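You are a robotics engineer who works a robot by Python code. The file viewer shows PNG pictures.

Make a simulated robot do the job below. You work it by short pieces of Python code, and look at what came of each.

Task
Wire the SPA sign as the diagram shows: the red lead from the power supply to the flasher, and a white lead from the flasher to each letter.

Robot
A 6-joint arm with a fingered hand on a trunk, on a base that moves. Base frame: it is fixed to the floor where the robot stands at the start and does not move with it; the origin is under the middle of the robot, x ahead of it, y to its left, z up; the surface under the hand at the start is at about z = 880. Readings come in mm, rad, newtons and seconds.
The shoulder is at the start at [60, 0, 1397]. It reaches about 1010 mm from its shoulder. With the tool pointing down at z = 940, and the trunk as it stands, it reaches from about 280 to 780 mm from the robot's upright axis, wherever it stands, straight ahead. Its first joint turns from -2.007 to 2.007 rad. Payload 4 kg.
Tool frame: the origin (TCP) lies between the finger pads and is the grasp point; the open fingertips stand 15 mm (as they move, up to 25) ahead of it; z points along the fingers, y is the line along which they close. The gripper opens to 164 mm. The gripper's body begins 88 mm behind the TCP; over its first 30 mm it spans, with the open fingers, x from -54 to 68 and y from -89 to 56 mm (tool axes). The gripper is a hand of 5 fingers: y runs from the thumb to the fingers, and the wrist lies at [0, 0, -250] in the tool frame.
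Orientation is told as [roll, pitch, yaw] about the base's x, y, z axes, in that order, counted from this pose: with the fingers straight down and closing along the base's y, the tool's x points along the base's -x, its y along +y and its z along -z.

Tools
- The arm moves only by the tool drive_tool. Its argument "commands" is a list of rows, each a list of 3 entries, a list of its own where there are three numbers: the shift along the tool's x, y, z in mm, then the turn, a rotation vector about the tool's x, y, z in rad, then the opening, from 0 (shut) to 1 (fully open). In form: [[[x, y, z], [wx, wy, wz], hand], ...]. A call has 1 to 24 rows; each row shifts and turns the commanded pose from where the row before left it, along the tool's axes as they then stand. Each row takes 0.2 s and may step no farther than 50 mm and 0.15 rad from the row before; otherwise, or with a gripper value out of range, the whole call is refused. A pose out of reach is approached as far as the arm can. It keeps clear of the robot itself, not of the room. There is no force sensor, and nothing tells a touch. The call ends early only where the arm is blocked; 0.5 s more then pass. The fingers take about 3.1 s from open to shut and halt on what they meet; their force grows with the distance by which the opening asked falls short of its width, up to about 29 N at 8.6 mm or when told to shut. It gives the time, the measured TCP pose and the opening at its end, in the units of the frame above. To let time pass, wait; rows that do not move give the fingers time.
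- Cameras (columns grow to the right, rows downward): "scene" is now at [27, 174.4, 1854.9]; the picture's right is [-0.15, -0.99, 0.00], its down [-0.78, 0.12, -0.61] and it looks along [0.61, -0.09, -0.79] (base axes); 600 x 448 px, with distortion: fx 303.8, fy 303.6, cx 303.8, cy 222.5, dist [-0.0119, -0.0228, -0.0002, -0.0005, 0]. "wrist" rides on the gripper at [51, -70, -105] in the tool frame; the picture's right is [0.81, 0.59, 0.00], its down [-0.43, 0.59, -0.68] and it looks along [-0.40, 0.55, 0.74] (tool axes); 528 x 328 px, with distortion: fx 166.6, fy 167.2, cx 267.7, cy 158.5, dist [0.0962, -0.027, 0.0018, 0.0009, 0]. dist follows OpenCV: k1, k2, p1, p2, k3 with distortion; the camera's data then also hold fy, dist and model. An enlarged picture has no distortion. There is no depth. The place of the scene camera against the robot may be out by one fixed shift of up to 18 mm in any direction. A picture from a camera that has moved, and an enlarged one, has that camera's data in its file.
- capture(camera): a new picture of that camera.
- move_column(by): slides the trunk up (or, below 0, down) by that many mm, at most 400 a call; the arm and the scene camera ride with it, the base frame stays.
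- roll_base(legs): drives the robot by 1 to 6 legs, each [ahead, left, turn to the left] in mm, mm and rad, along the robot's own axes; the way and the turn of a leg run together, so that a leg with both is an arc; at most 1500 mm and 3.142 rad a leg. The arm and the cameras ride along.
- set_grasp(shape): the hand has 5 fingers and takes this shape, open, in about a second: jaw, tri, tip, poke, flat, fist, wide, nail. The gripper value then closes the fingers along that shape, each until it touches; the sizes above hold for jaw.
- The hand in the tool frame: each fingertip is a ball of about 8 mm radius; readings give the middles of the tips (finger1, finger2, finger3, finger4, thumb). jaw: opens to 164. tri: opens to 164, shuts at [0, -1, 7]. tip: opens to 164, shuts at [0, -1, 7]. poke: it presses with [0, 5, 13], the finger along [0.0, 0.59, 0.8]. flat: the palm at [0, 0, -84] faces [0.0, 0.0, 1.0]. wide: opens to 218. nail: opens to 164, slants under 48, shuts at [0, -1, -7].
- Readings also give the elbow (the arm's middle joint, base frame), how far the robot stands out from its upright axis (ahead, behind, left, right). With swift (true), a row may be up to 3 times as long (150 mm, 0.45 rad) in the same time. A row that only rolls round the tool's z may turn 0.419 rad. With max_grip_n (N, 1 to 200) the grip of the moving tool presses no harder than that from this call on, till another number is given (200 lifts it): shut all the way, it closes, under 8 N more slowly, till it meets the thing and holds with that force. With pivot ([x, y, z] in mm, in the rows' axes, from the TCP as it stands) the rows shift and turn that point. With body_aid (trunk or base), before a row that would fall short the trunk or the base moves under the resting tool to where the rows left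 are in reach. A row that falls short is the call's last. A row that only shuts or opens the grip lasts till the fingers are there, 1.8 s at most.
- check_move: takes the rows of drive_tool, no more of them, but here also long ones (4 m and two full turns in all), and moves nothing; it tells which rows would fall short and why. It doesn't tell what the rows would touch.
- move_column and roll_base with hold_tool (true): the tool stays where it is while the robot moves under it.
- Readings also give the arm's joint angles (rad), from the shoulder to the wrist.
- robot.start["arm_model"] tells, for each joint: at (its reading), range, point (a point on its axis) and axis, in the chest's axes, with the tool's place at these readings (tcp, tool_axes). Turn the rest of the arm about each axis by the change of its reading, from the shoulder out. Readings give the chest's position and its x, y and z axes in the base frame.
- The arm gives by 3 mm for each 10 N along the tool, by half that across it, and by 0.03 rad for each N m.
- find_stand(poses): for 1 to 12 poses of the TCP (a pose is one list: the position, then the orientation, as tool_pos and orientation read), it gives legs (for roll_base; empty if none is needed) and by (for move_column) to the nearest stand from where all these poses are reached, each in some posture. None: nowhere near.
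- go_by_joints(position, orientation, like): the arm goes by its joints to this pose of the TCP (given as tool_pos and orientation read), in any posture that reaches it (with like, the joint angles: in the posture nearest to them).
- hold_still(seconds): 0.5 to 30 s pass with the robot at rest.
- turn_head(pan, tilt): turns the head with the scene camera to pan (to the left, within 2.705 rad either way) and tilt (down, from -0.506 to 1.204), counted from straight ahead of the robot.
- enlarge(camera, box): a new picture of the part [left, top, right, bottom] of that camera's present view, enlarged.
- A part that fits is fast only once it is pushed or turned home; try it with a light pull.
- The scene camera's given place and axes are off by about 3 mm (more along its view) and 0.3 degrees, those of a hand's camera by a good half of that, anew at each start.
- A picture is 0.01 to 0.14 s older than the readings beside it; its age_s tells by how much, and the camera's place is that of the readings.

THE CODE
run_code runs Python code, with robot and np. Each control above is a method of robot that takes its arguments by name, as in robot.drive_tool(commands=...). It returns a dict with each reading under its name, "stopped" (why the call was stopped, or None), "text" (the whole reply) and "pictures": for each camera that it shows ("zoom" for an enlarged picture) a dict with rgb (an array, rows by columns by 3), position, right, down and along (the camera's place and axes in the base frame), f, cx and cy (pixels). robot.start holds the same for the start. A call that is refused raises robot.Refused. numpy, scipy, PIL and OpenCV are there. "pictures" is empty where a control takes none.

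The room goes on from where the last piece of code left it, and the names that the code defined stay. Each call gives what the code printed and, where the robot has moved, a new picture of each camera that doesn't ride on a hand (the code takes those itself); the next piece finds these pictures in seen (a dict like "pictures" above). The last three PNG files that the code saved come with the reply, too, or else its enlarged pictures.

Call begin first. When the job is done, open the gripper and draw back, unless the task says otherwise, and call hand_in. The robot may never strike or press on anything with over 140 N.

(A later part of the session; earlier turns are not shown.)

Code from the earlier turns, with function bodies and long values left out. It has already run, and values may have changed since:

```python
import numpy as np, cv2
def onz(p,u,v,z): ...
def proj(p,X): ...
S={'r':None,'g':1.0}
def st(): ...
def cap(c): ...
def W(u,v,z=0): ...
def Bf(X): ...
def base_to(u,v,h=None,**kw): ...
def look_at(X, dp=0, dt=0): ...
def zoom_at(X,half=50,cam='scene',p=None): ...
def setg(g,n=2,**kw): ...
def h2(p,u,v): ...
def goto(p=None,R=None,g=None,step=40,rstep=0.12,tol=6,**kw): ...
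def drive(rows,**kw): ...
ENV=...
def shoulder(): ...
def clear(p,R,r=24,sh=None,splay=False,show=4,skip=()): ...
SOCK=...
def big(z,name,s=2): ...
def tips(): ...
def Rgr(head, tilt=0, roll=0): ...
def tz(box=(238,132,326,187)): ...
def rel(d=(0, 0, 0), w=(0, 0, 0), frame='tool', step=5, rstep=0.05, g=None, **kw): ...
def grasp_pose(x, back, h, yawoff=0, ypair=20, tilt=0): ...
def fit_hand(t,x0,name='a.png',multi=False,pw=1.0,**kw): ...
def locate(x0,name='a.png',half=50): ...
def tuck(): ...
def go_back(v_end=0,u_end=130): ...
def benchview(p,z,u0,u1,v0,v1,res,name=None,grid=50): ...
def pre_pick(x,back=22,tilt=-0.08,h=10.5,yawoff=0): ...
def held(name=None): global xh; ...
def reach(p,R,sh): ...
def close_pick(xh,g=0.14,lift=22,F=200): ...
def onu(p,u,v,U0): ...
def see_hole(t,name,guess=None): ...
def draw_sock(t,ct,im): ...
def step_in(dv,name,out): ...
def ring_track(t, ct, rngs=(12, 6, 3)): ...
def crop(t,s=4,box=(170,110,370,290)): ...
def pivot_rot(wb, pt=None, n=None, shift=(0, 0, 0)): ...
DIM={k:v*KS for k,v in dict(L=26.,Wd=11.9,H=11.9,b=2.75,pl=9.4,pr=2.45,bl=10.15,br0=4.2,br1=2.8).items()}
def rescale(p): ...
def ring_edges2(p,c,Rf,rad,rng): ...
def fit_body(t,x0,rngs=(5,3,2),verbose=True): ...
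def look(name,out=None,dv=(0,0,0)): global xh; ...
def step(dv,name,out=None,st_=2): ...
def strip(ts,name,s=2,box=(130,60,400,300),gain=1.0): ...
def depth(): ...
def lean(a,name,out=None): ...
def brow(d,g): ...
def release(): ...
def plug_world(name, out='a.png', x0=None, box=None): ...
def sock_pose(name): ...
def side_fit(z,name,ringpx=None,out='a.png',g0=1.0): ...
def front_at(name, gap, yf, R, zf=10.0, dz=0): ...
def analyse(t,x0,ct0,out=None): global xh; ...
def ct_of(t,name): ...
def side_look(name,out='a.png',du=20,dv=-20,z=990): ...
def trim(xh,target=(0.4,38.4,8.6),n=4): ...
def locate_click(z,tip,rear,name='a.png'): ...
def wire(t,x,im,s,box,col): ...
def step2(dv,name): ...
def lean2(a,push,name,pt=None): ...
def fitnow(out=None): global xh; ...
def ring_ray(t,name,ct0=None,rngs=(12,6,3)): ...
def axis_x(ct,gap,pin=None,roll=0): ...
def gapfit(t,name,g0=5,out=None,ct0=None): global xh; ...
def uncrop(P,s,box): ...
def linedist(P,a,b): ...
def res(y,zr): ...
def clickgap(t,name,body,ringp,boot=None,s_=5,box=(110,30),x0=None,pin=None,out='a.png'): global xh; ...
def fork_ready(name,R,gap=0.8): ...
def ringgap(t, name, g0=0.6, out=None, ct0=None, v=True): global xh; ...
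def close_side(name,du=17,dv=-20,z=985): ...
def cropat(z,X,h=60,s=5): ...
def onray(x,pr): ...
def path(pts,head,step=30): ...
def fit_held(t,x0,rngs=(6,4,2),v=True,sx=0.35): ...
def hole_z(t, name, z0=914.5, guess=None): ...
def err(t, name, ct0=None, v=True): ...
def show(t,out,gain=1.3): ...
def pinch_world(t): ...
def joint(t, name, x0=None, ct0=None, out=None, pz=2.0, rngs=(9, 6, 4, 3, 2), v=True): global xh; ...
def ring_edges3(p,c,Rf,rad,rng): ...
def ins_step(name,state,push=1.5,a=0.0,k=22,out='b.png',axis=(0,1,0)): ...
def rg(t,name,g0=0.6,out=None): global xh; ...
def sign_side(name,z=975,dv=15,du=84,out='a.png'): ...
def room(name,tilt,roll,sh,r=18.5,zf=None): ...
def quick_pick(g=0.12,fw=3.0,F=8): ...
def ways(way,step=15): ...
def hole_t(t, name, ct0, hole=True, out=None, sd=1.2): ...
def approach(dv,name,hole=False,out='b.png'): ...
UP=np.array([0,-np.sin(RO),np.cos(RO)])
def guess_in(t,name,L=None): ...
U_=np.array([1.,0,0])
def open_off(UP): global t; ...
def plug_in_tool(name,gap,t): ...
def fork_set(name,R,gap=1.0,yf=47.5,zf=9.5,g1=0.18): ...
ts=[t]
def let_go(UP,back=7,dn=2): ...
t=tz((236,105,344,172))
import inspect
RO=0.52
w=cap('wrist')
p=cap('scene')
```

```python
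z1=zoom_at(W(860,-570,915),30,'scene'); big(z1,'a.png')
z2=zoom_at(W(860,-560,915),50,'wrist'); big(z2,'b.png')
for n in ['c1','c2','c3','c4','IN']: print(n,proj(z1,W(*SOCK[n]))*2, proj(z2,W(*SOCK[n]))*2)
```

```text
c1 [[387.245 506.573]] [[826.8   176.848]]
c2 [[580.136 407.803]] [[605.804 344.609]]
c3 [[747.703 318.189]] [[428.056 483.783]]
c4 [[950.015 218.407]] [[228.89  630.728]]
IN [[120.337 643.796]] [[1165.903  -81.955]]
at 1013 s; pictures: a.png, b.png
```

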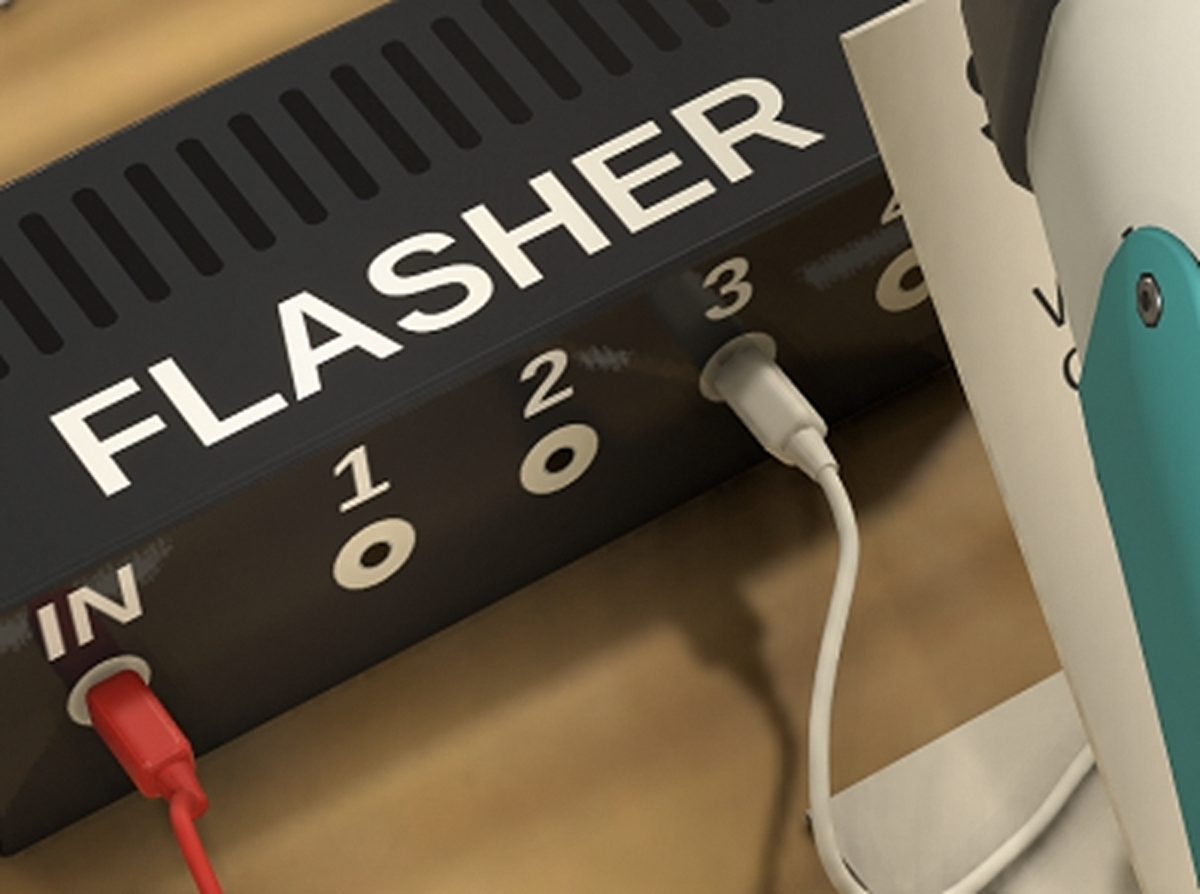

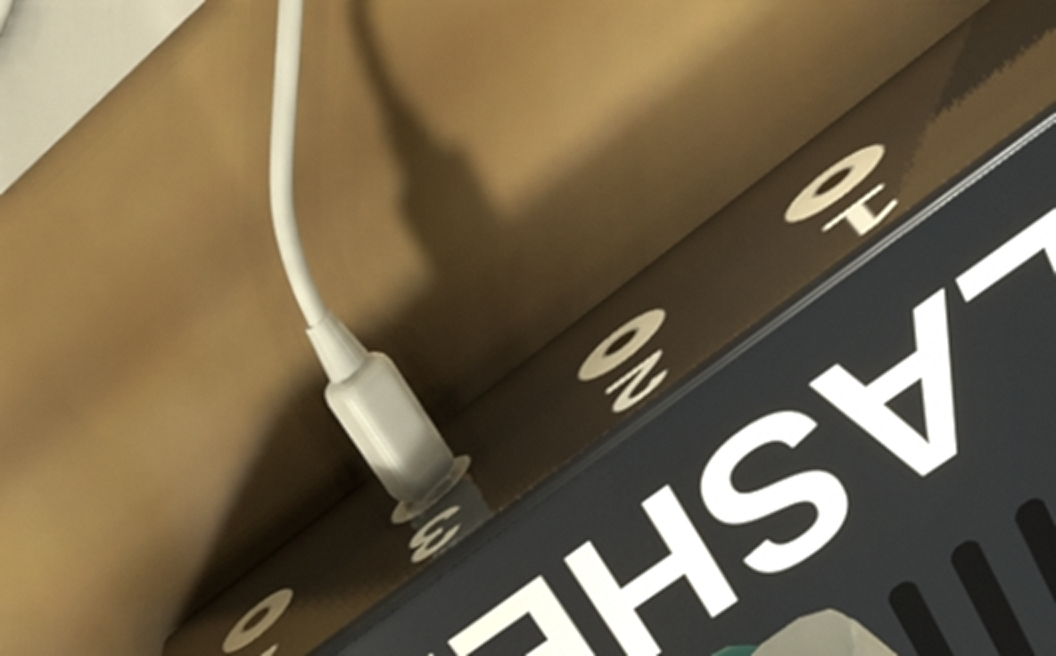

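```python
for n,px in [('c1',(835,183)),('c2',(622,345)),('c3',(431,490)),('c4',(258,620))]:
    print(n,Bf(onz(*h2(z2,*px),914.8)).round(1), onu(*h2(z2,*px),847.7).round(1))
for n,px in [('IN',(108,690)),('c1',(374,553)),('c2',(559,458)),('c3',(738,367))]:
    print(n,Bf(onz(*h2(z1,*px),914.8)).round(1), onu(*h2(z1,*px),847.7).round(1))
c=np.array(SOCK['c3'])
for hd in (126,110,90):
  for z in (985,1000,1020):
    print(hd,z,clear(c+[17,-20,z-c[2]],Rgr(np.radians(hd)),52,shoulder()))
```

```text
c1 [ 846.5 -615.2  914.8] [ 847.7 -614.9  919.3]
c2 [ 846.3 -571.8  914.8] [ 847.7 -572.1  919.7]
c3 [ 846.3 -528.7  914.8] [ 847.7 -529.6  920. ]
c4 [ 846.4 -485.7  914.8] [ 847.7 -487.1  919.6]
IN [ 856.8 -682.1  914.8] [ 847.7 -679.2  902.8]
c1 [ 856.8 -622.6  914.8] [ 847.7 -618.9  902.8]
c2 [ 856.9 -579.8  914.8] [ 847.7 -575.6  902.8]
c3 [ 857.1 -537.4  914.8] [ 847.7 -532.6  902.4]
126 985 [('flasher', 'f1', 19.5), ('card', 'f4', 54.2), ('foot', 'f4', 86.9), ('table', 'f1', 89.5)]
126 1000 [('flasher', 'f1', 34.5), ('card', 'f4', 57.2), ('foot', 'f4', 101.7), ('table', 'f1', 104.5)]
126 1020 [('card', 'palm', 50.6), ('flasher', 'f1', 54.5), ('foot', 'f4', 121.5), ('table', 'f1', 124.5)]
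110 985 [('flasher', 'f1', 19.5), ('card', 'palm', 63.5), ('foot', 'f4', 86.5), ('table', 'f1', 89.5)]
110 1000 [('flasher', 'f1', 34.5), ('card', 'palm', 58.3), ('foot', 'f4', 101.3), ('table', 'f1', 104.5)]
110 1020 [('card', 'palm', 51.0), ('flasher', 'f1', 54.5), ('foot', 'f4', 121.2), ('table', 'f1', 124.5)]
90 985 [('flasher', 'f1', 19.5), ('card', 'f3', 61.7), ('foot', 'f4', 86.9), ('table', 'f1', 89.5)]
90 1000 [('flasher', 'f1', 34.5), ('card', 'palm', 58.7), ('foot', 'f4', 101.7), ('table', 'f1', 104.5)]
90 1020 [('card', 'palm', 51.4), ('flasher', 'f1', 54.5), ('foot', 'f4', 121.5), ('letters', 'f2', 122.7)]
at 1013 s; pictures: none, as the robot has not moved
```

```python
SOCK['c2']=(847.6,-572.1,915.0); SOCK['c1']=(847.7,-615.2,915.0); SOCK['c4']=(847.5,-486,915.0)
SOCK['P']=(784.3,-130,914.8); SOCK['S']=(784.3,-300,914.8)
goto(W(866,-549,1080),Rgr(np.radians(126)),g=0.6,step=20,rstep=0.1)
zz=close_side('c3',z=1000); big(zz,'a.png')
w=cap('wrist'); big(w,'b.png')
```

```text
cam [ 863.584 -635.464 1103.9  ]
at 1016 s; pictures: scene, a.png, b.png
```

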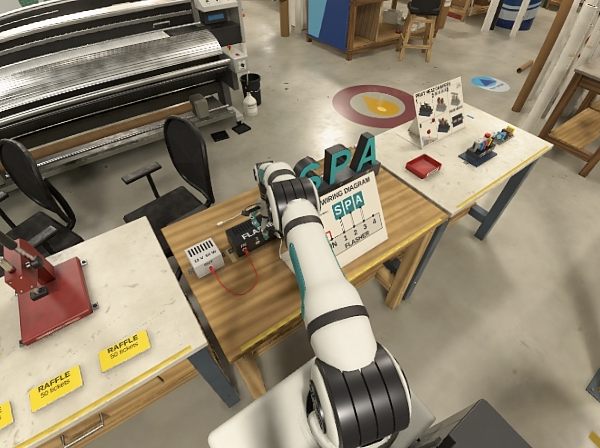

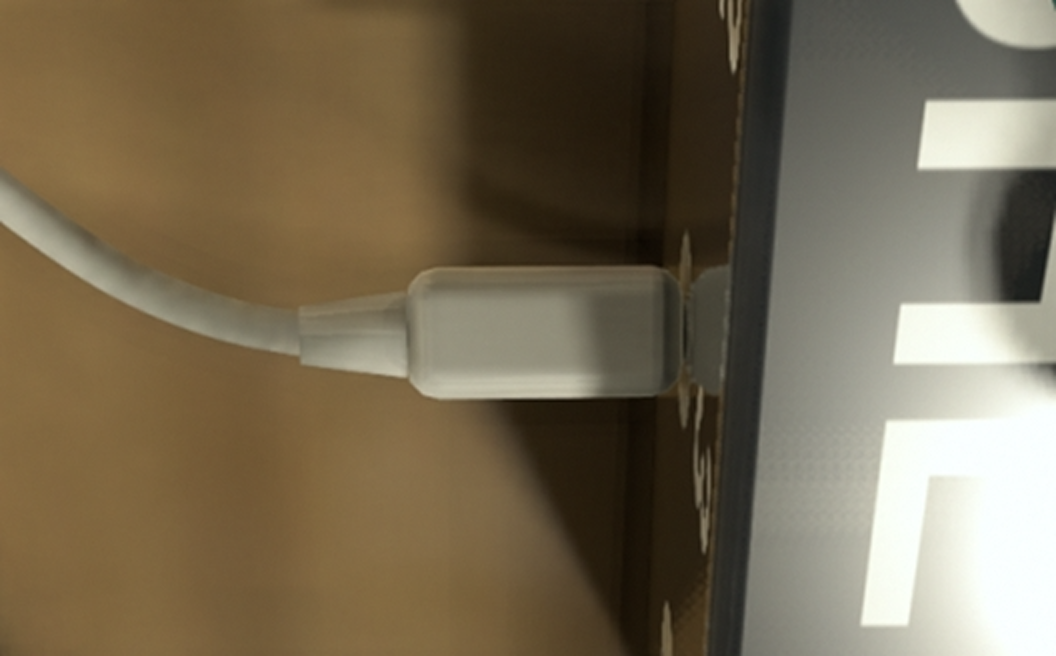

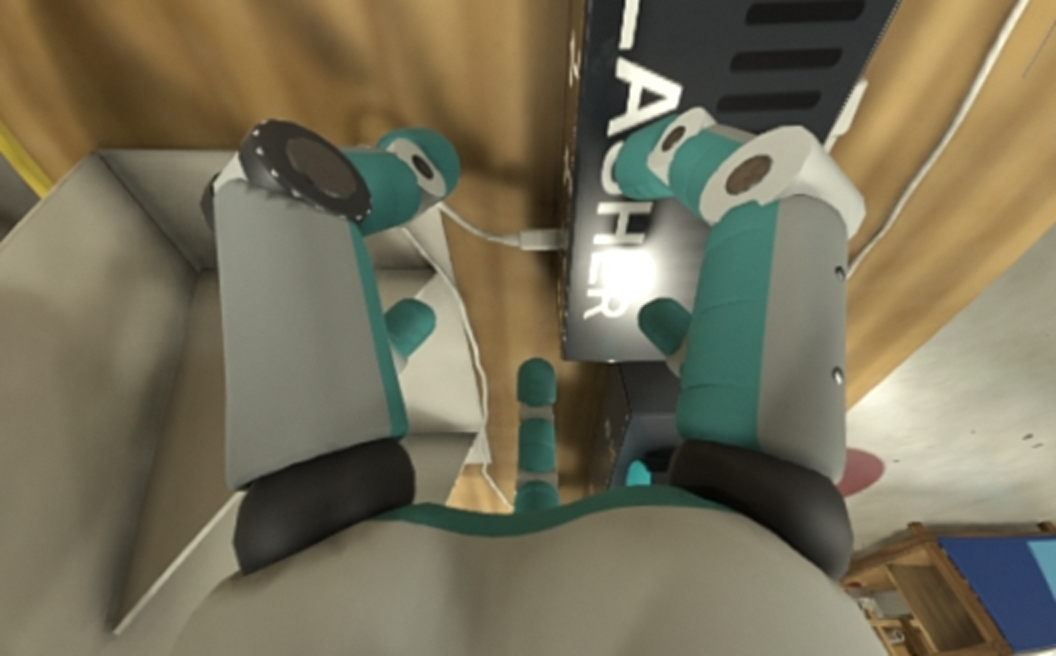

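```python
goto(W(880,-560,1200),Rgr(np.radians(150)),g=0.3,step=25,rstep=0.1)
goto(W(900,-640,1300),Rgr(np.pi),step=30,rstep=0.1)
tuck(); st()
look_at(W(900,-300,900)); p=cap('scene'); big(p,'a.png')
go_back(0,130); st()
look_at(W(640,-250,885)); p=cap('scene'); big(p,'b.png'); benchview(p,884,480,1200,-920,420,1.2,'c.png')
```

```text
{'clock': 1023.0, 'tool_pos': [1332.9, -408.6, 1398.9], 'orientation': [0.003, 0.001, 1.872], 'gripper_width': 49.4, 'joint angles': [0.0, -0.127, 0.0, 2.058, 0.003, 1.206, -0.002], 'robot x, y, heading': [1760.3, -276.1, -2.842], 'trunk travel left (down, up)': [-929.0, 61.0], 'stands out': [512.0, 333.0, 308.0, 312.0]}
base [1690.344 -775.374   -3.136]
base [1670.98  1874.712   -3.128]
base [ -47.515 1881.685   -3.125]
base [ -45.431 1904.478    1.574]
base [ -51.029 1896.468    0.002]
base [ 17.701 404.009   0.002]
base [130.45   -1.361   0.004]
{'clock': 1071.0, 'tool_pos': [555.4, 172.8, 1398.5], 'orientation': [0.003, 0.002, -1.269], 'gripper_width': 49.4, 'joint angles': [0.002, -0.127, 0.0, 2.058, 0.003, 1.206, -0.003], 'robot x, y, heading': [125.1, 37.0, 0.302], 'trunk travel left (down, up)': [-929.0, 61.0], 'stands out': [512.0, 338.0, 308.0, 308.0]}
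at 1073 s; pictures: scene, a.png, b.png, c.png
```

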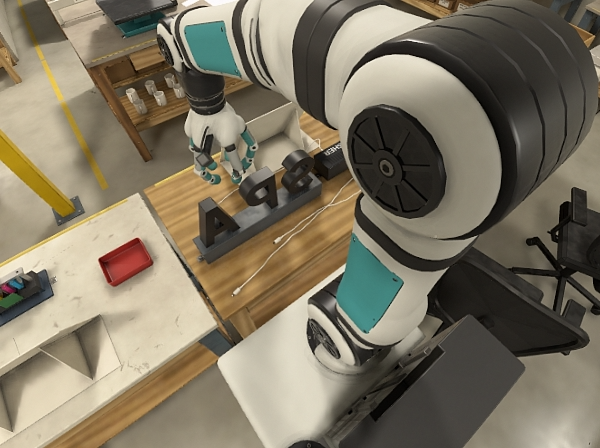

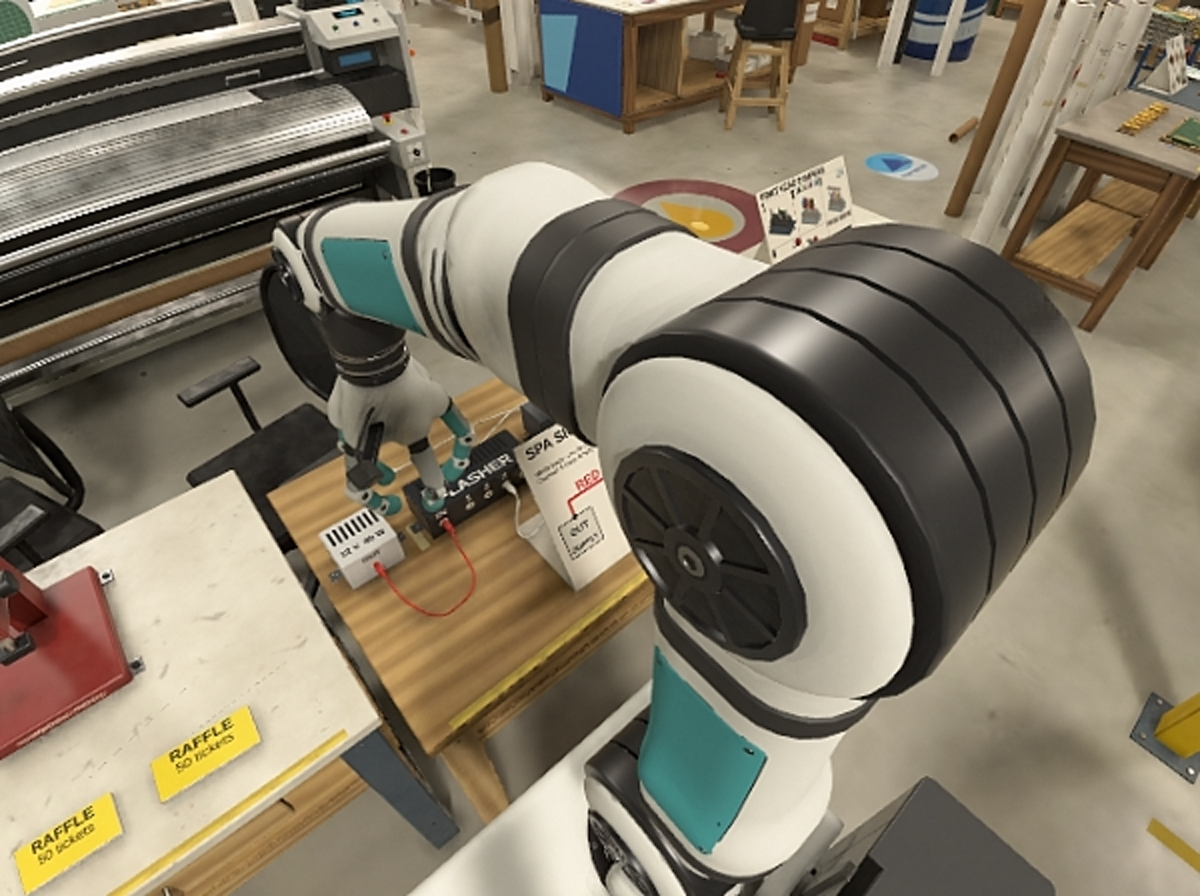

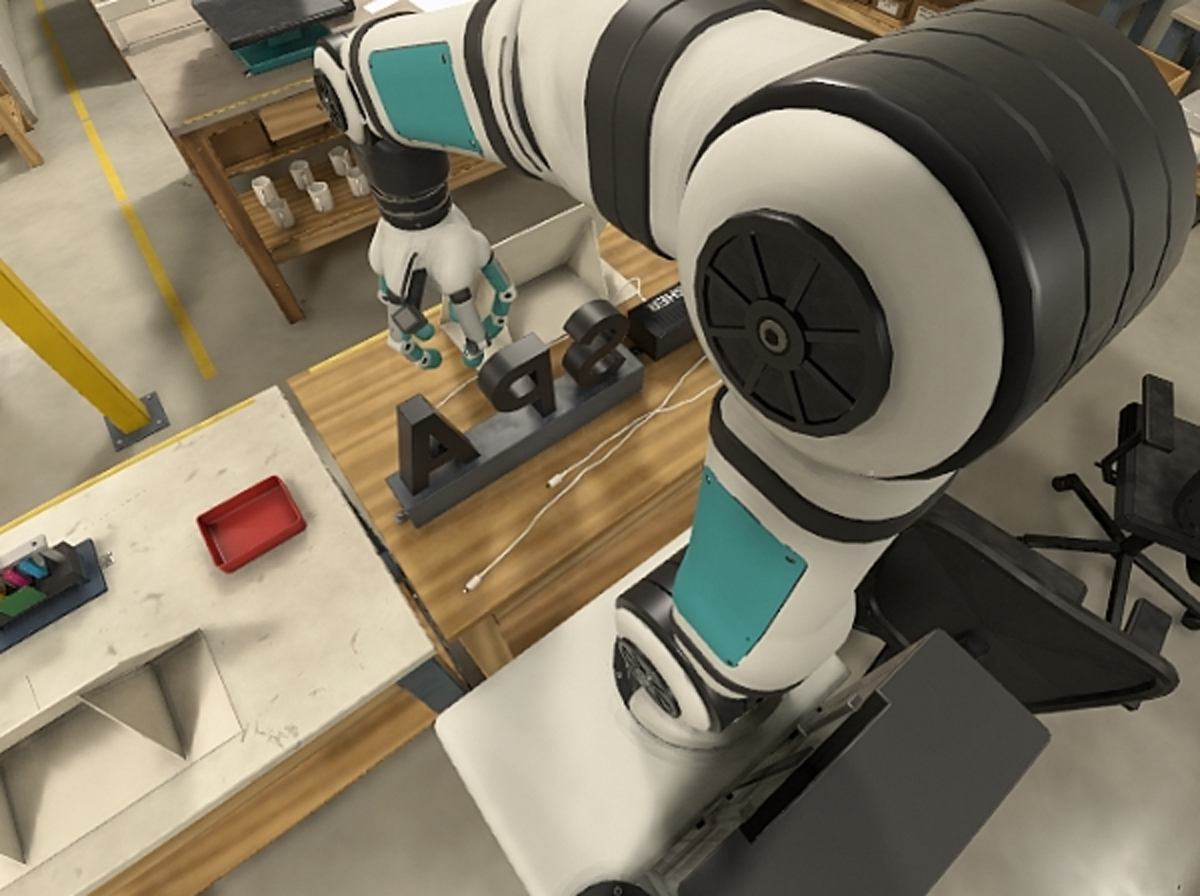

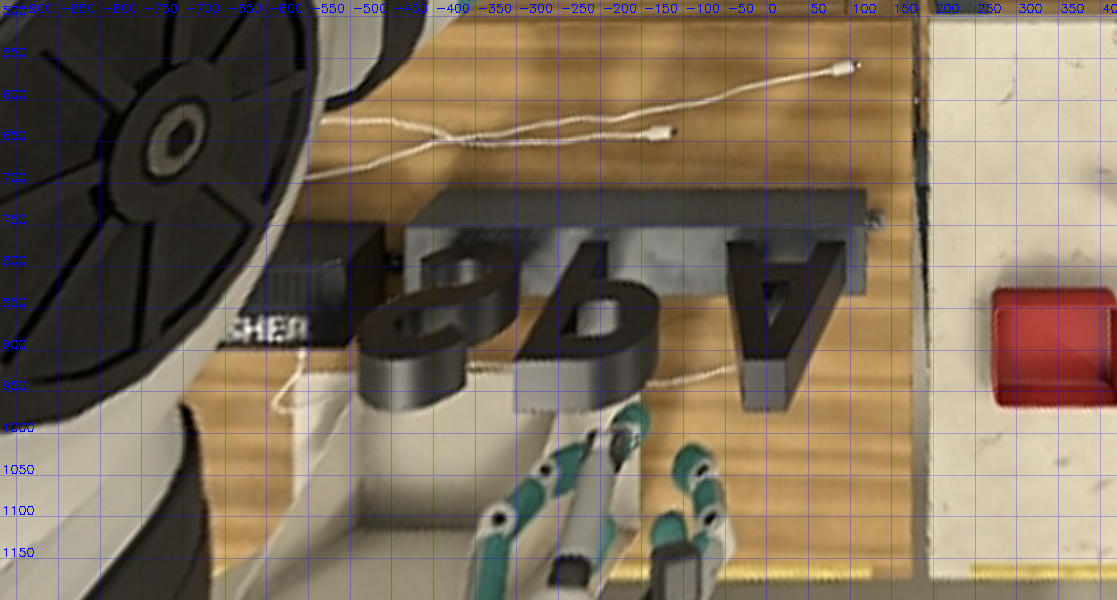

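```python
look_at(W(950,450,885)); p=cap('scene'); big(p,'b.png'); benchview(p,884,480,1250,-300,1000,1.2,'c.png'); print([ (j['at'],j['range']) for j in robot.start['arm_model']['joints']] if 'joints' in robot.start['arm_model'] else robot.start['arm_model'])
```

```text
{'at': [-0.09006, 0.11938, 0.0, 1.92457, -0.00017, 1.09764, -1.48074], 'range': [[-1.95477, 1.95477], [-0.31416, 2.70526], [0.0, 0.0], [0.03491, 2.56563], [-2.86234, 2.86234], [-1.41372, 1.41372], [-3.00197, 3.00197]], 'point': [[58.6, -1.3, -99.6], [58.5, -1.4, 0.4], [71.0, -0.3, 105.5], [138.6, 5.6, 346.1], [271.0, 17.5, 322.0], [514.8, 39.7, 197.0], [514.9, 39.7, 127.0]], 'axis': [[0.001, 0.001, -1.0], [-0.0899, 0.9959, 0.0009], [0.0, 0.0, 0.0], [-0.0899, 0.9959, 0.0009], [0.887, 0.0805, -0.4547], [-0.09, 0.9959, 0.0008], [0.0011, 0.0009, -1.0]], 'slides': [False, False, False, False, False, False, False], 'tcp': [515.1, 39.9, -53.0], 'tool_axes': [[-1.0, 0.0001, -0.0011], [0.0, 1.0, 0.0009], [0.0011, 0.0009, -1.0]]}
at 1076 s; pictures: scene, b.png, c.png
```

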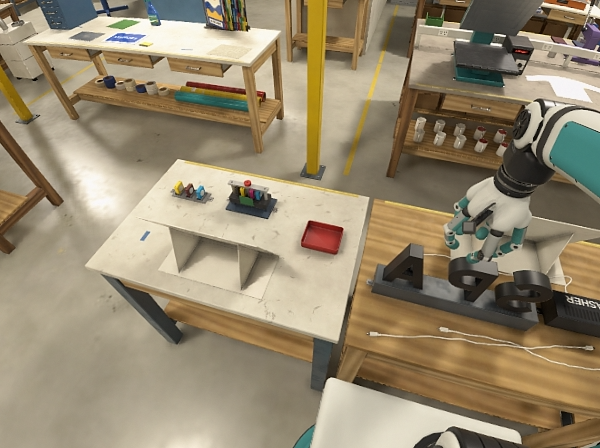

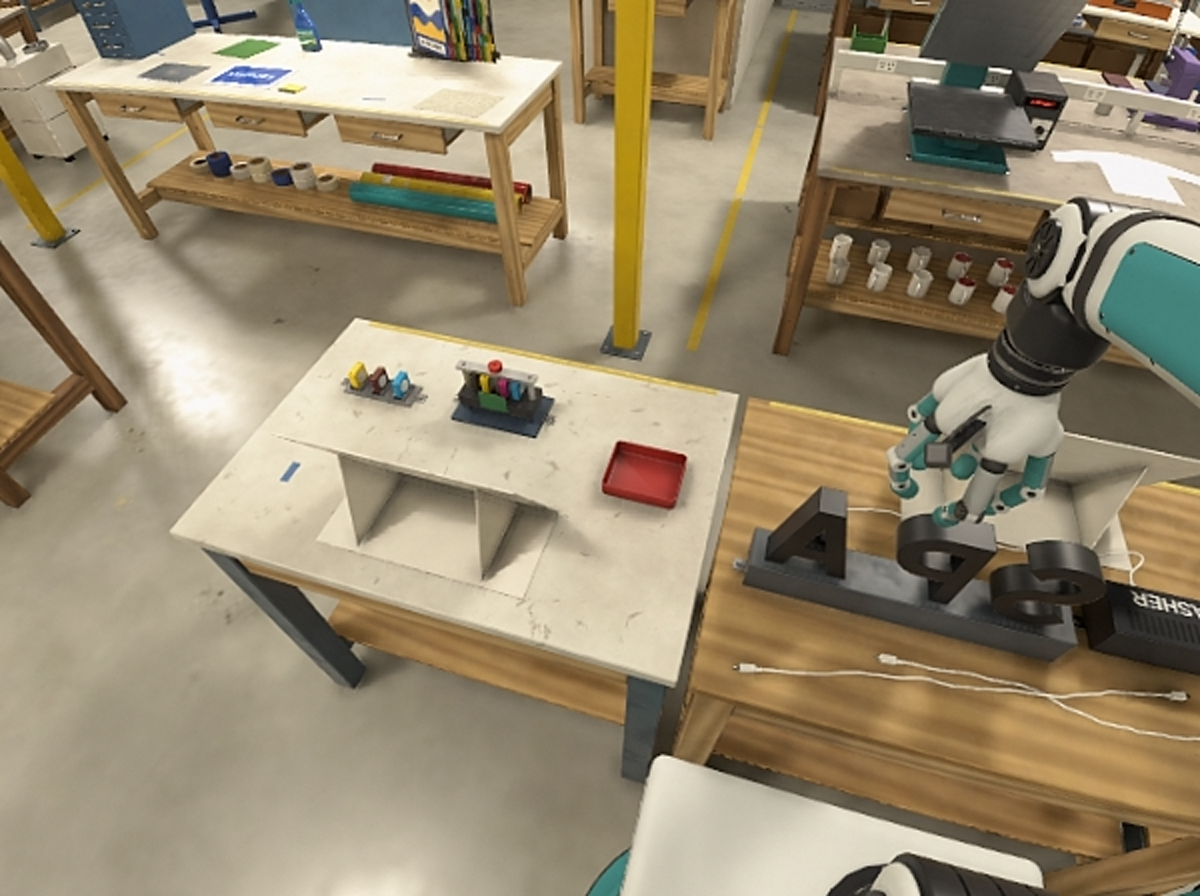

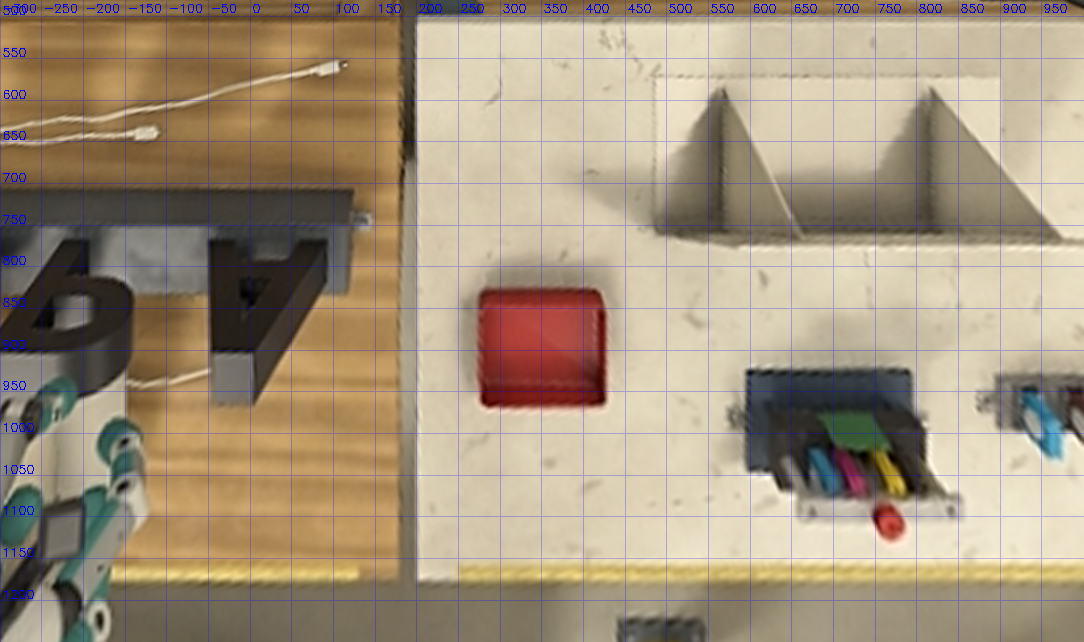

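```python
x=np.array([559,110,np.radians(100)])
setg(0.27,max_grip_n=200)
p,R=grasp_pose(x,19,200,tilt=-0.1); goto(p,R,step=30,rstep=0.12)
p,R=grasp_pose(x,19,55,tilt=-0.1); print(clear(Bf(p),R,31,shoulder())); goto(p,R,step=20)
x=locate(x); w=cap('wrist'); big(w,'b.png'); st()
```

```text
[('table', 'f2', 46.0), ('sign', 'f4', 82.3), ('letters', 'f4', 87.7), ('foot', 'f4', 375.7)]
plug [555.575 112.131   1.778] 0.76 (80, 0.23727952970555227)
{'clock': 1082.5, 'tool_pos': [519.6, 236.6, 943.2], 'orientation': [-0.103, 0.001, 0.475], 'gripper_width': 43.5, 'joint angles': [-0.258, 0.892, 0.0, 2.147, -0.745, 0.15, -0.745], 'robot x, y, heading': [125.2, 36.8, 0.302], 'trunk travel left (down, up)': [-929.0, 61.0], 'stands out': [504.0, 338.0, 308.0, 308.0]}
at 1083 s; pictures: scene, a.png, b.png
```

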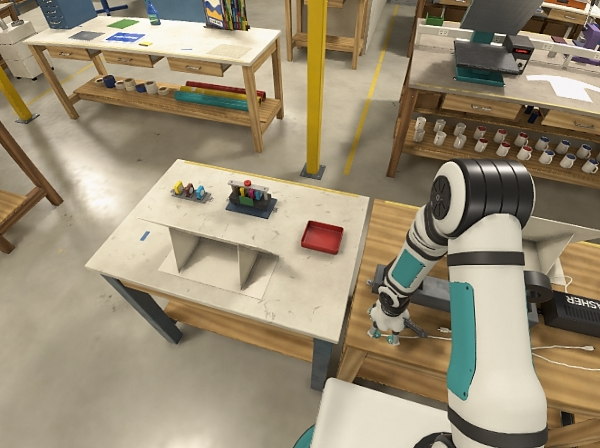

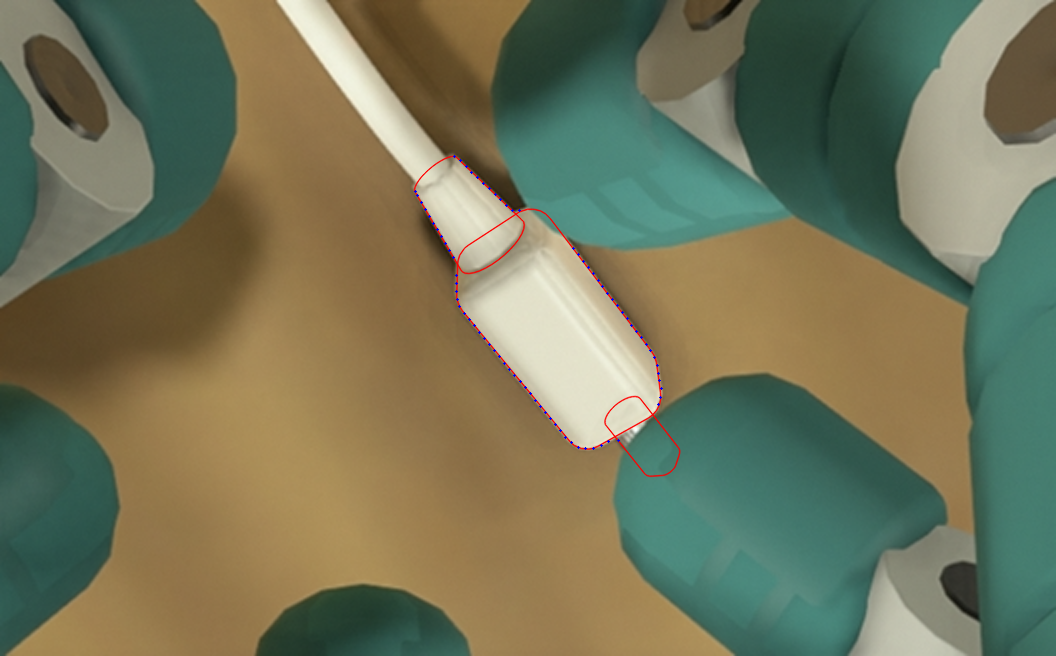

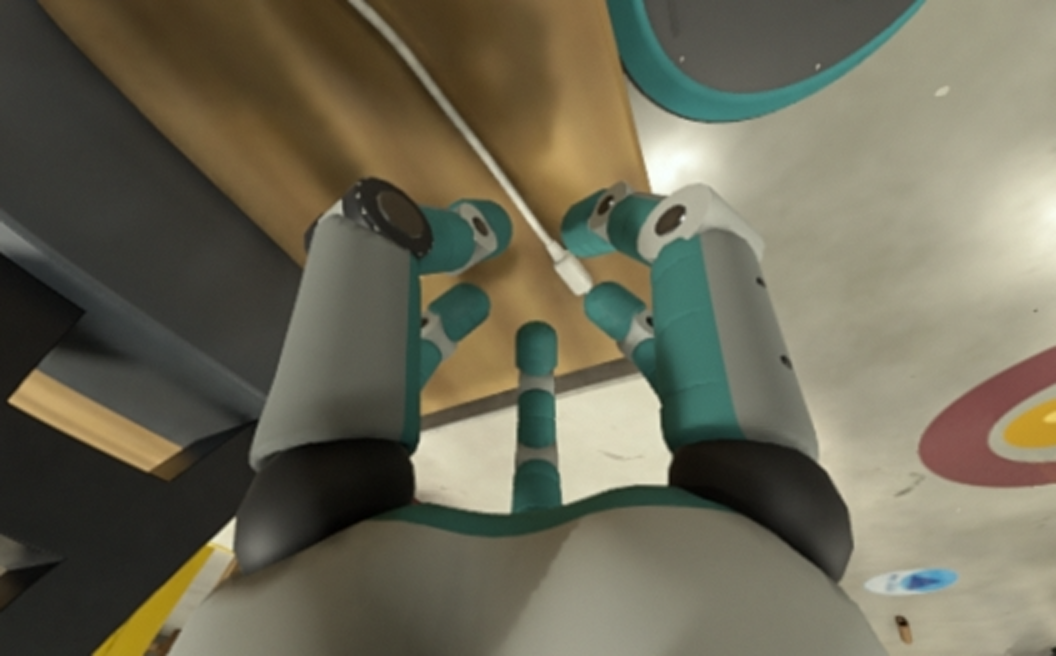

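```python
base_to(25,100,0,hold_tool=True); st()
x=locate(x,None)
xt,xh=pre_pick(x,back=19.5,tilt=-0.1,h=11); xh=trim(xh,(0.4,39,8.6)); st()
t=tz(); xh=fit_hand(t,xh,'a.png',pw=0.05)
```

```text
base [ 30.225 101.813  -0.003]
{'clock': 1086.6, 'tool_pos': [519.1, 236.1, 942.9], 'orientation': [-0.104, 0.004, 0.471], 'gripper_width': 43.5, 'joint angles': [0.005, 0.972, 0.0, 1.866, -0.347, 0.302, -1.419], 'robot x, y, heading': [-1.0, 106.2, 0.295], 'trunk travel left (down, up)': [-929.0, 61.0], 'stands out': [609.0, 321.0, 308.0, 320.0]}
plug [555.587 110.085   1.777] 0.79 (83, 0.016208649257776132)
clear [('sign', 'f4', 78.7), ('letters', 'f4', 90.3), ('card', 'wrist', 422.8), ('flasher', 'cam', 485.5)]
plug [555.439 113.272   1.772] 0.75 (87, 0.23850612336157845)
in hand [-1.329 41.384 22.745 -0.001 -0.119  0.032] tip [-1.316 50.54  21.647] 116 (118, 0.09819712325267636)
rel [-1.37  41.267 22.745  0.004 -0.108  0.   ] (118, 0.24518379696030917)
w 43.5 tips [[28.3, -8.6, 7.2], [18.3, 23.9, 6.7], [-17.7, 24.6, 6.9], [-28.5, -8.8, 6.8], [0.4, -29.5, 7.5]] tcp [563.6  73.9 900.9]
in hand [ 0.118 39.639  9.707 -0.008 -0.099  0.02 ] tip [ 0.192 48.815  8.797] 132 (136, 0.2188214990980713)
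in hand [ 0.457 38.865  8.884 -0.01  -0.106  0.028] tip [ 0.548 48.035  7.91 ] 134 (139, 0.21294925549684857)
w 43.5 tips [[28.3, -8.6, 7.2], [18.3, 23.9, 6.7], [-17.7, 24.6, 6.9], [-28.5, -8.8, 6.8], [0.4, -29.5, 7.5]] tcp [563.   75.1 900.6]
{'clock': 1090.0, 'tool_pos': [516.1, 237.1, 900.6], 'orientation': [-0.097, 0.002, 0.493], 'gripper_width': 43.5, 'joint angles': [0.005, 1.084, 0.0, 1.805, -0.387, 0.251, -1.398], 'robot x, y, heading': [-1.0, 106.2, 0.295], 'trunk travel left (down, up)': [-929.0, 61.0], 'stands out': [607.0, 321.0, 308.0, 320.0]}
in hand [ 0.476 38.775  8.867 -0.007 -0.096  0.022] tip [ 0.536 47.954  7.982] 130 (136, 0.2023133304756864)
at 1090 s; pictures: scene, a.png
```

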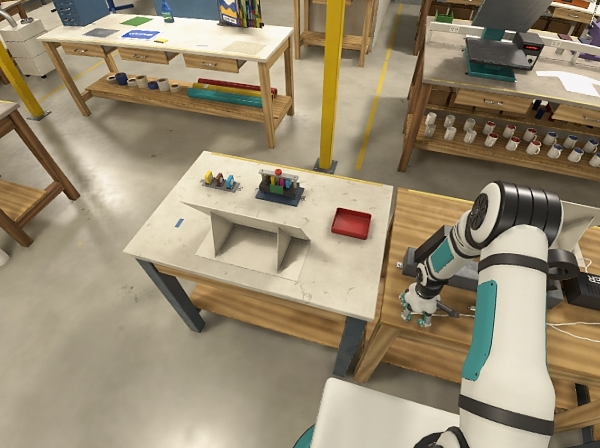

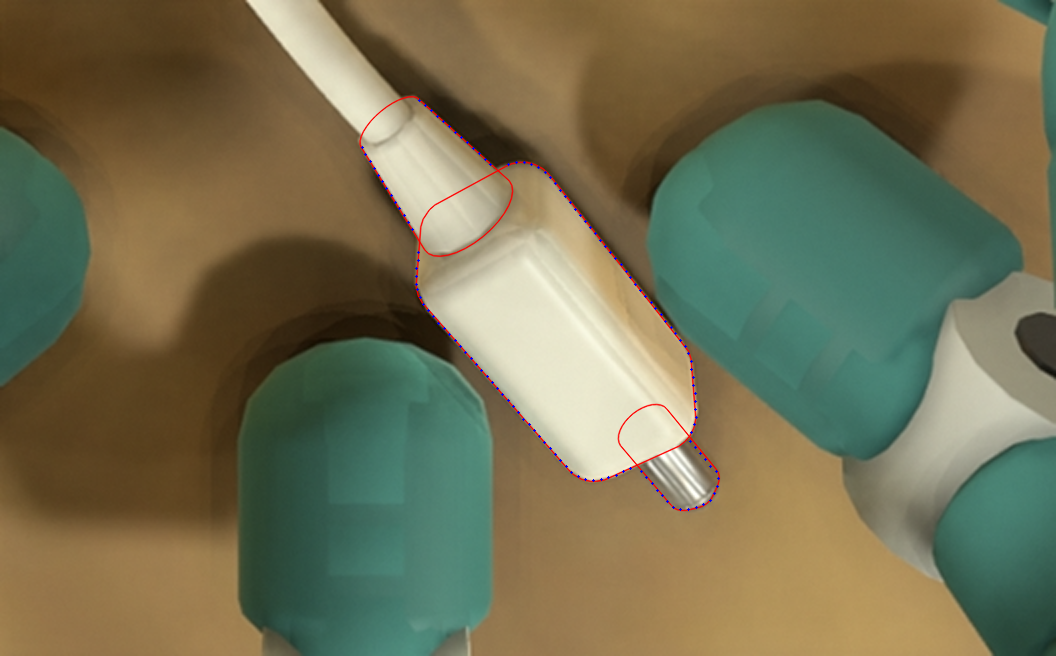

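```python
PINCH=np.array([0.6,18,11.])
xh=close_pick(xh,g=0.12,lift=22,F=3)
```

```text
w 20.1 tips [[17.1, -5.3, 7.1], [13.0, 13.6, 6.4], [-12.5, 13.7, 7.0], [-16.7, -5.4, 5.8], [-0.2, -16.7, 6.6]] tcp [562.9  75.1 900.6]
in hand [ 0.597 34.381  8.074  0.008 -0.156 -0.024] tip [ 0.52  43.49   6.641] 87 (88, 0.04589437613120417)
w 19.5 tips [[17.1, -5.3, 7.1], [12.5, 15.0, 7.0], [-12.2, 14.5, 6.9], [-17.3, -6.4, 7.2], [-0.5, -18.5, 6.4]] tcp [563.9  74.7 921. ]
in hand [ 0.975 34.561  7.932 -0.008 -0.144  0.039] tip [ 1.046 43.686  6.606] 78 (83, 0.21875026770317604)
at 1093 s; pictures: scene, b.png, c.png
```

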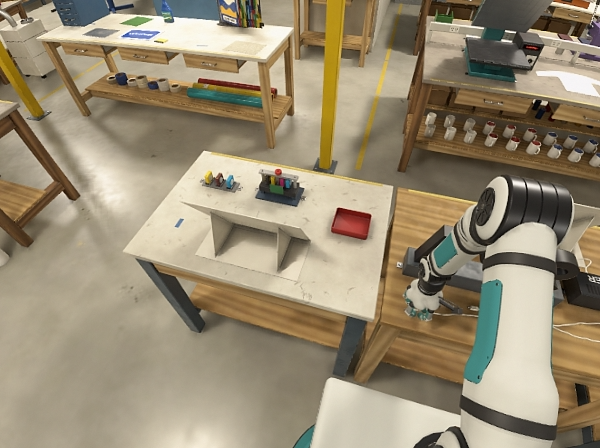

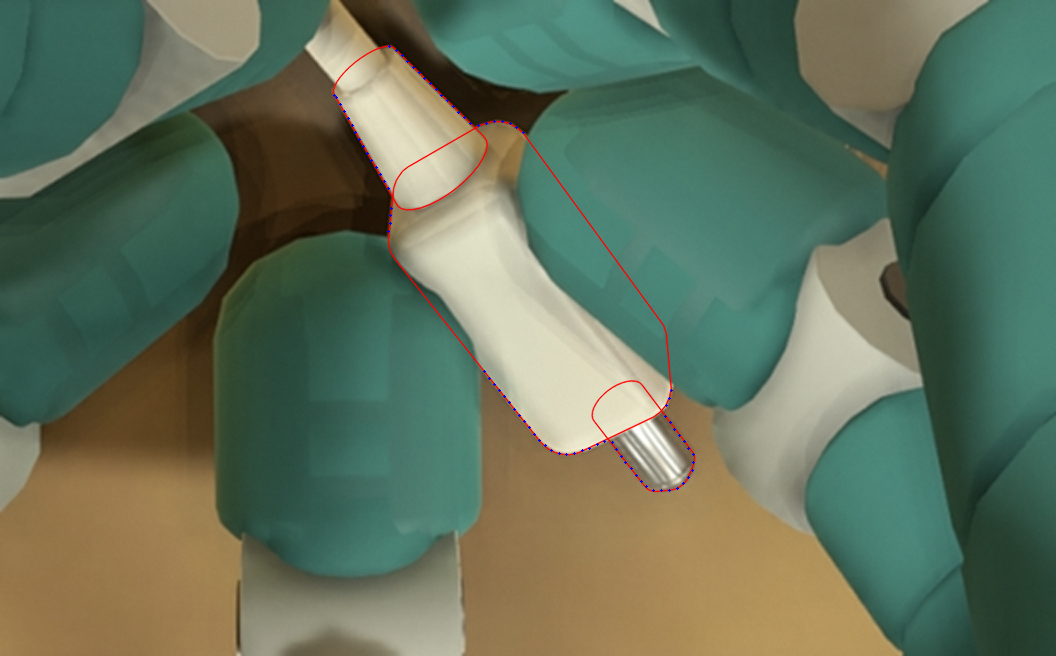

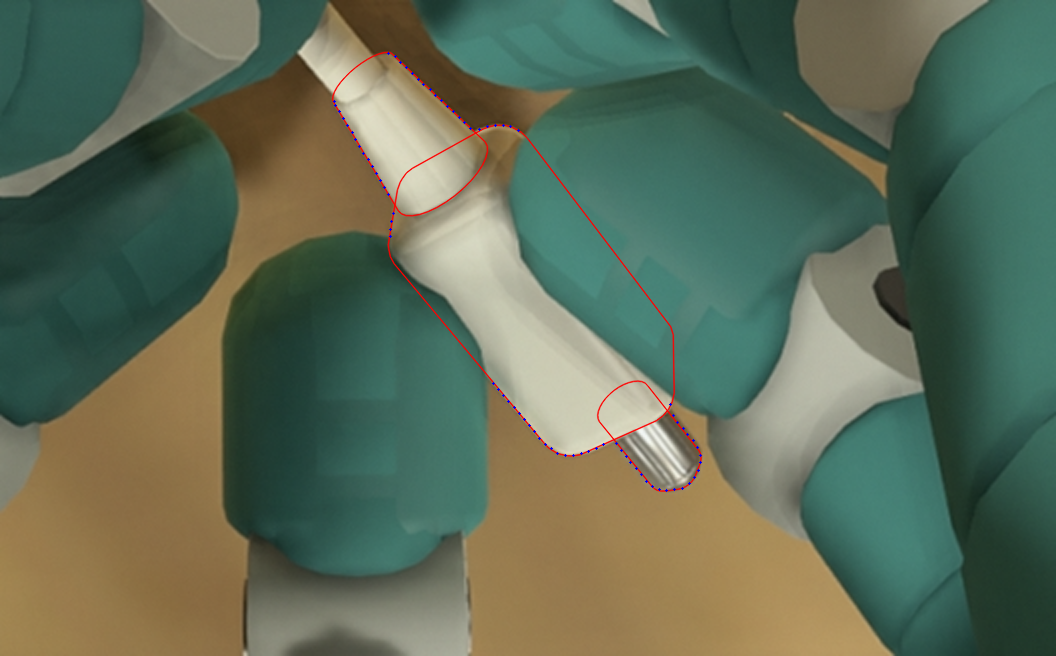

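```python
D=np.radians
path([(568,60,980,-0.05,D(100)),(575,10,1060,0.0,D(95)),(590,-60,1140,0.05,D(80))],0,step=20)
x_=held('a.png'); tips()
base_to(160,90,0,hold_tool=True); st()
look_at(W(640,-300,950)); p=cap('scene'); big(p,'b.png')
sh=shoulder()
for q in [(620,-190,1260,0.2,D(45)),(650,-320,1400,0.45,D(5)),(672,-420,1540,0.7,D(-30)),(678,-440,1690,0.9,D(-45))]:
    print(q,reach(q[:3],Rgr(q[4],q[3]),sh))
```

```text
in hand [ 0.814 34.436  7.4    0.006 -0.169  0.132] tip [ 0.76  43.525  5.848] 67 (76, 0.0939266449990724)
w 19.4 tips [[17.1, -5.3, 7.1], [11.1, 15.6, 7.7], [-11.0, 13.9, 7.2], [-17.3, -6.4, 7.2], [-0.5, -18.5, 6.4]] tcp [ 589.4  -60.5 1141.9]
base [153.74   90.133  -0.003]
{'clock': 1100.2, 'tool_pos': [579.8, 114.6, 1141.5], 'orientation': [0.055, -0.004, 0.119], 'gripper_width': 19.4, 'joint angles': [0.419, 0.356, 0.0, 2.243, 0.106, 0.553, -1.906], 'robot x, y, heading': [120.5, 131.3, 0.295], 'trunk travel left (down, up)': [-929.0, 61.0], 'stands out': [490.0, 342.0, 308.0, 321.0]}
(620, -190, 1260, 0.2, np.float64(0.7853981633974483)) (496, 'j6', 0.9)
(650, -320, 1400, 0.45, np.float64(0.08726646259971647)) (576, 'j6', 1.01)
(672, -420, 1540, 0.7, np.float64(-0.5235987755982988)) (628, 'j6', 0.85)
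(678, -440, 1690, 0.9, np.float64(-0.7853981633974483)) (675, 'j6', 0.86)
at 1103 s; pictures: scene, a.png, b.png
```

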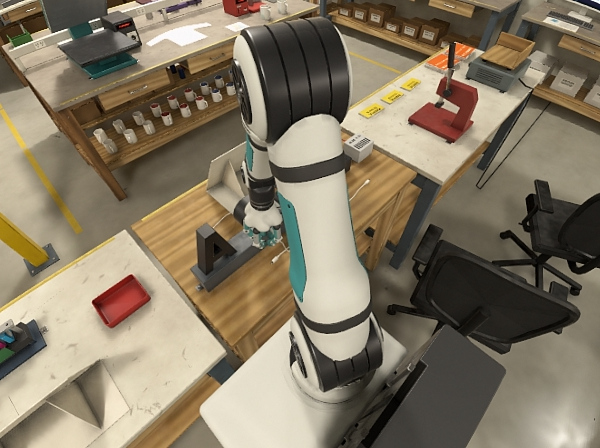

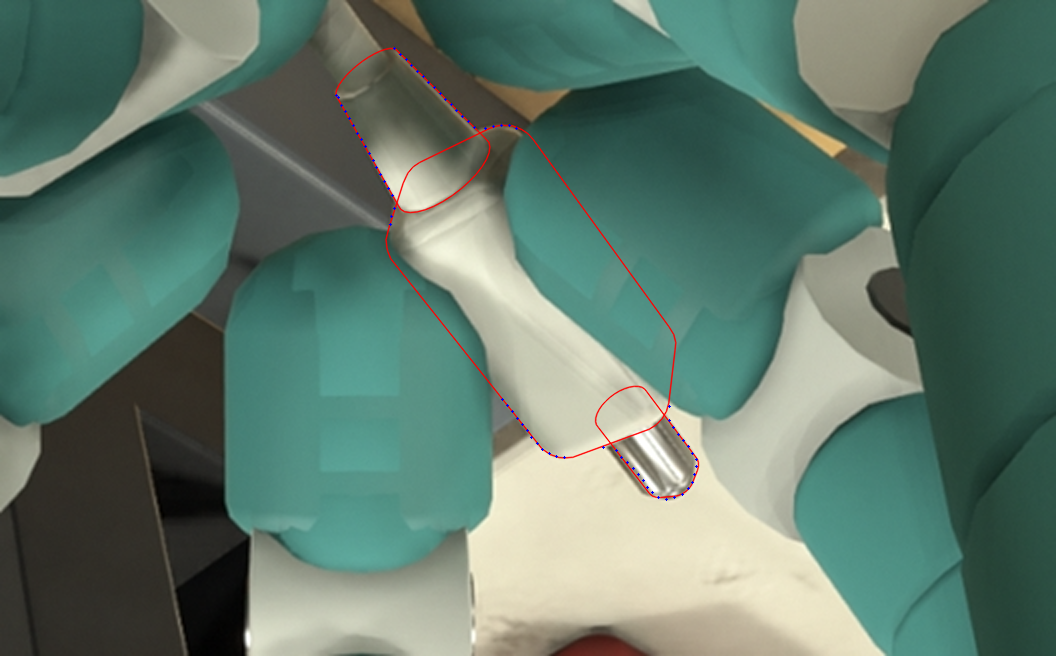

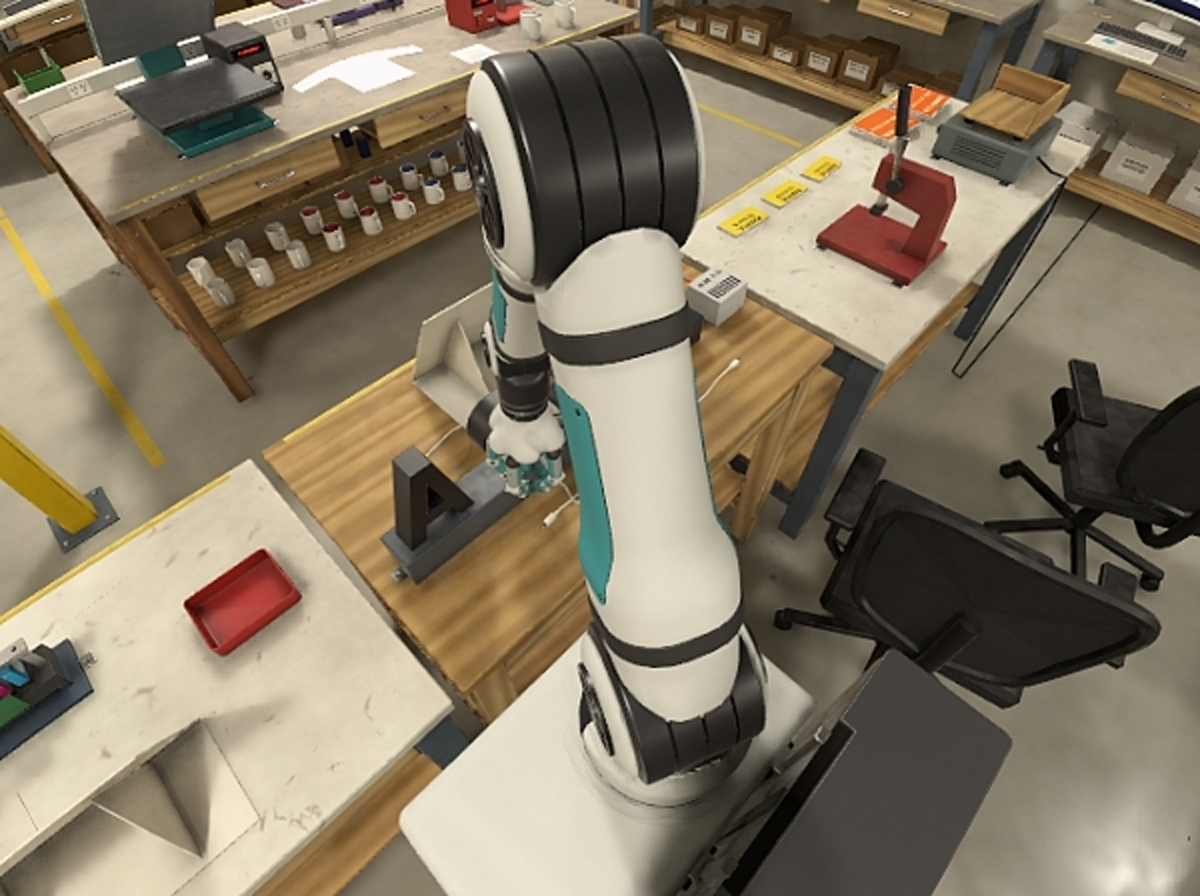

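```python
path([(620,-190,1260,0.2,D(45)),(650,-320,1400,0.45,D(5)),(672,-420,1540,0.7,D(-30))],0,step=22)
x_=held(None); tips()
look_at(W(660,-400,1100),dp=0.1); p=cap('scene'); big(p,'b.png')
path([(676,-440,1690,0.9,D(-45))],0,step=15); robot.hold_still(seconds=1.5)
x_=held('a.png'); tips(); p=cap('scene'); big(p,'c.png')
```

```text
in hand [ 0.456 35.178  7.883 -0.018 -0.206  0.072] tip [ 0.622 44.204  5.999] 75 (77, 0.17316494277595074)
w 19.3 tips [[17.1, -5.3, 7.1], [11.9, 14.3, 7.3], [-10.7, 15.0, 6.8], [-17.3, -6.4, 7.2], [0.5, -17.7, 7.3]] tcp [ 670.8 -419.5 1539.8]
in hand [ 0.034 35.716  8.276  0.    -0.195 -0.006] tip [ 0.029 44.763  6.492] 67 (76, 0.1415099323126244)
w 20.0 tips [[17.1, -5.3, 7.1], [11.3, 15.1, 7.0], [-11.1, 14.2, 6.0], [-17.3, -6.4, 7.2], [0.5, -17.7, 7.3]] tcp [ 674.9 -440.6 1689.4]
at 1119 s; pictures: scene, b.png, a.png, c.png
```

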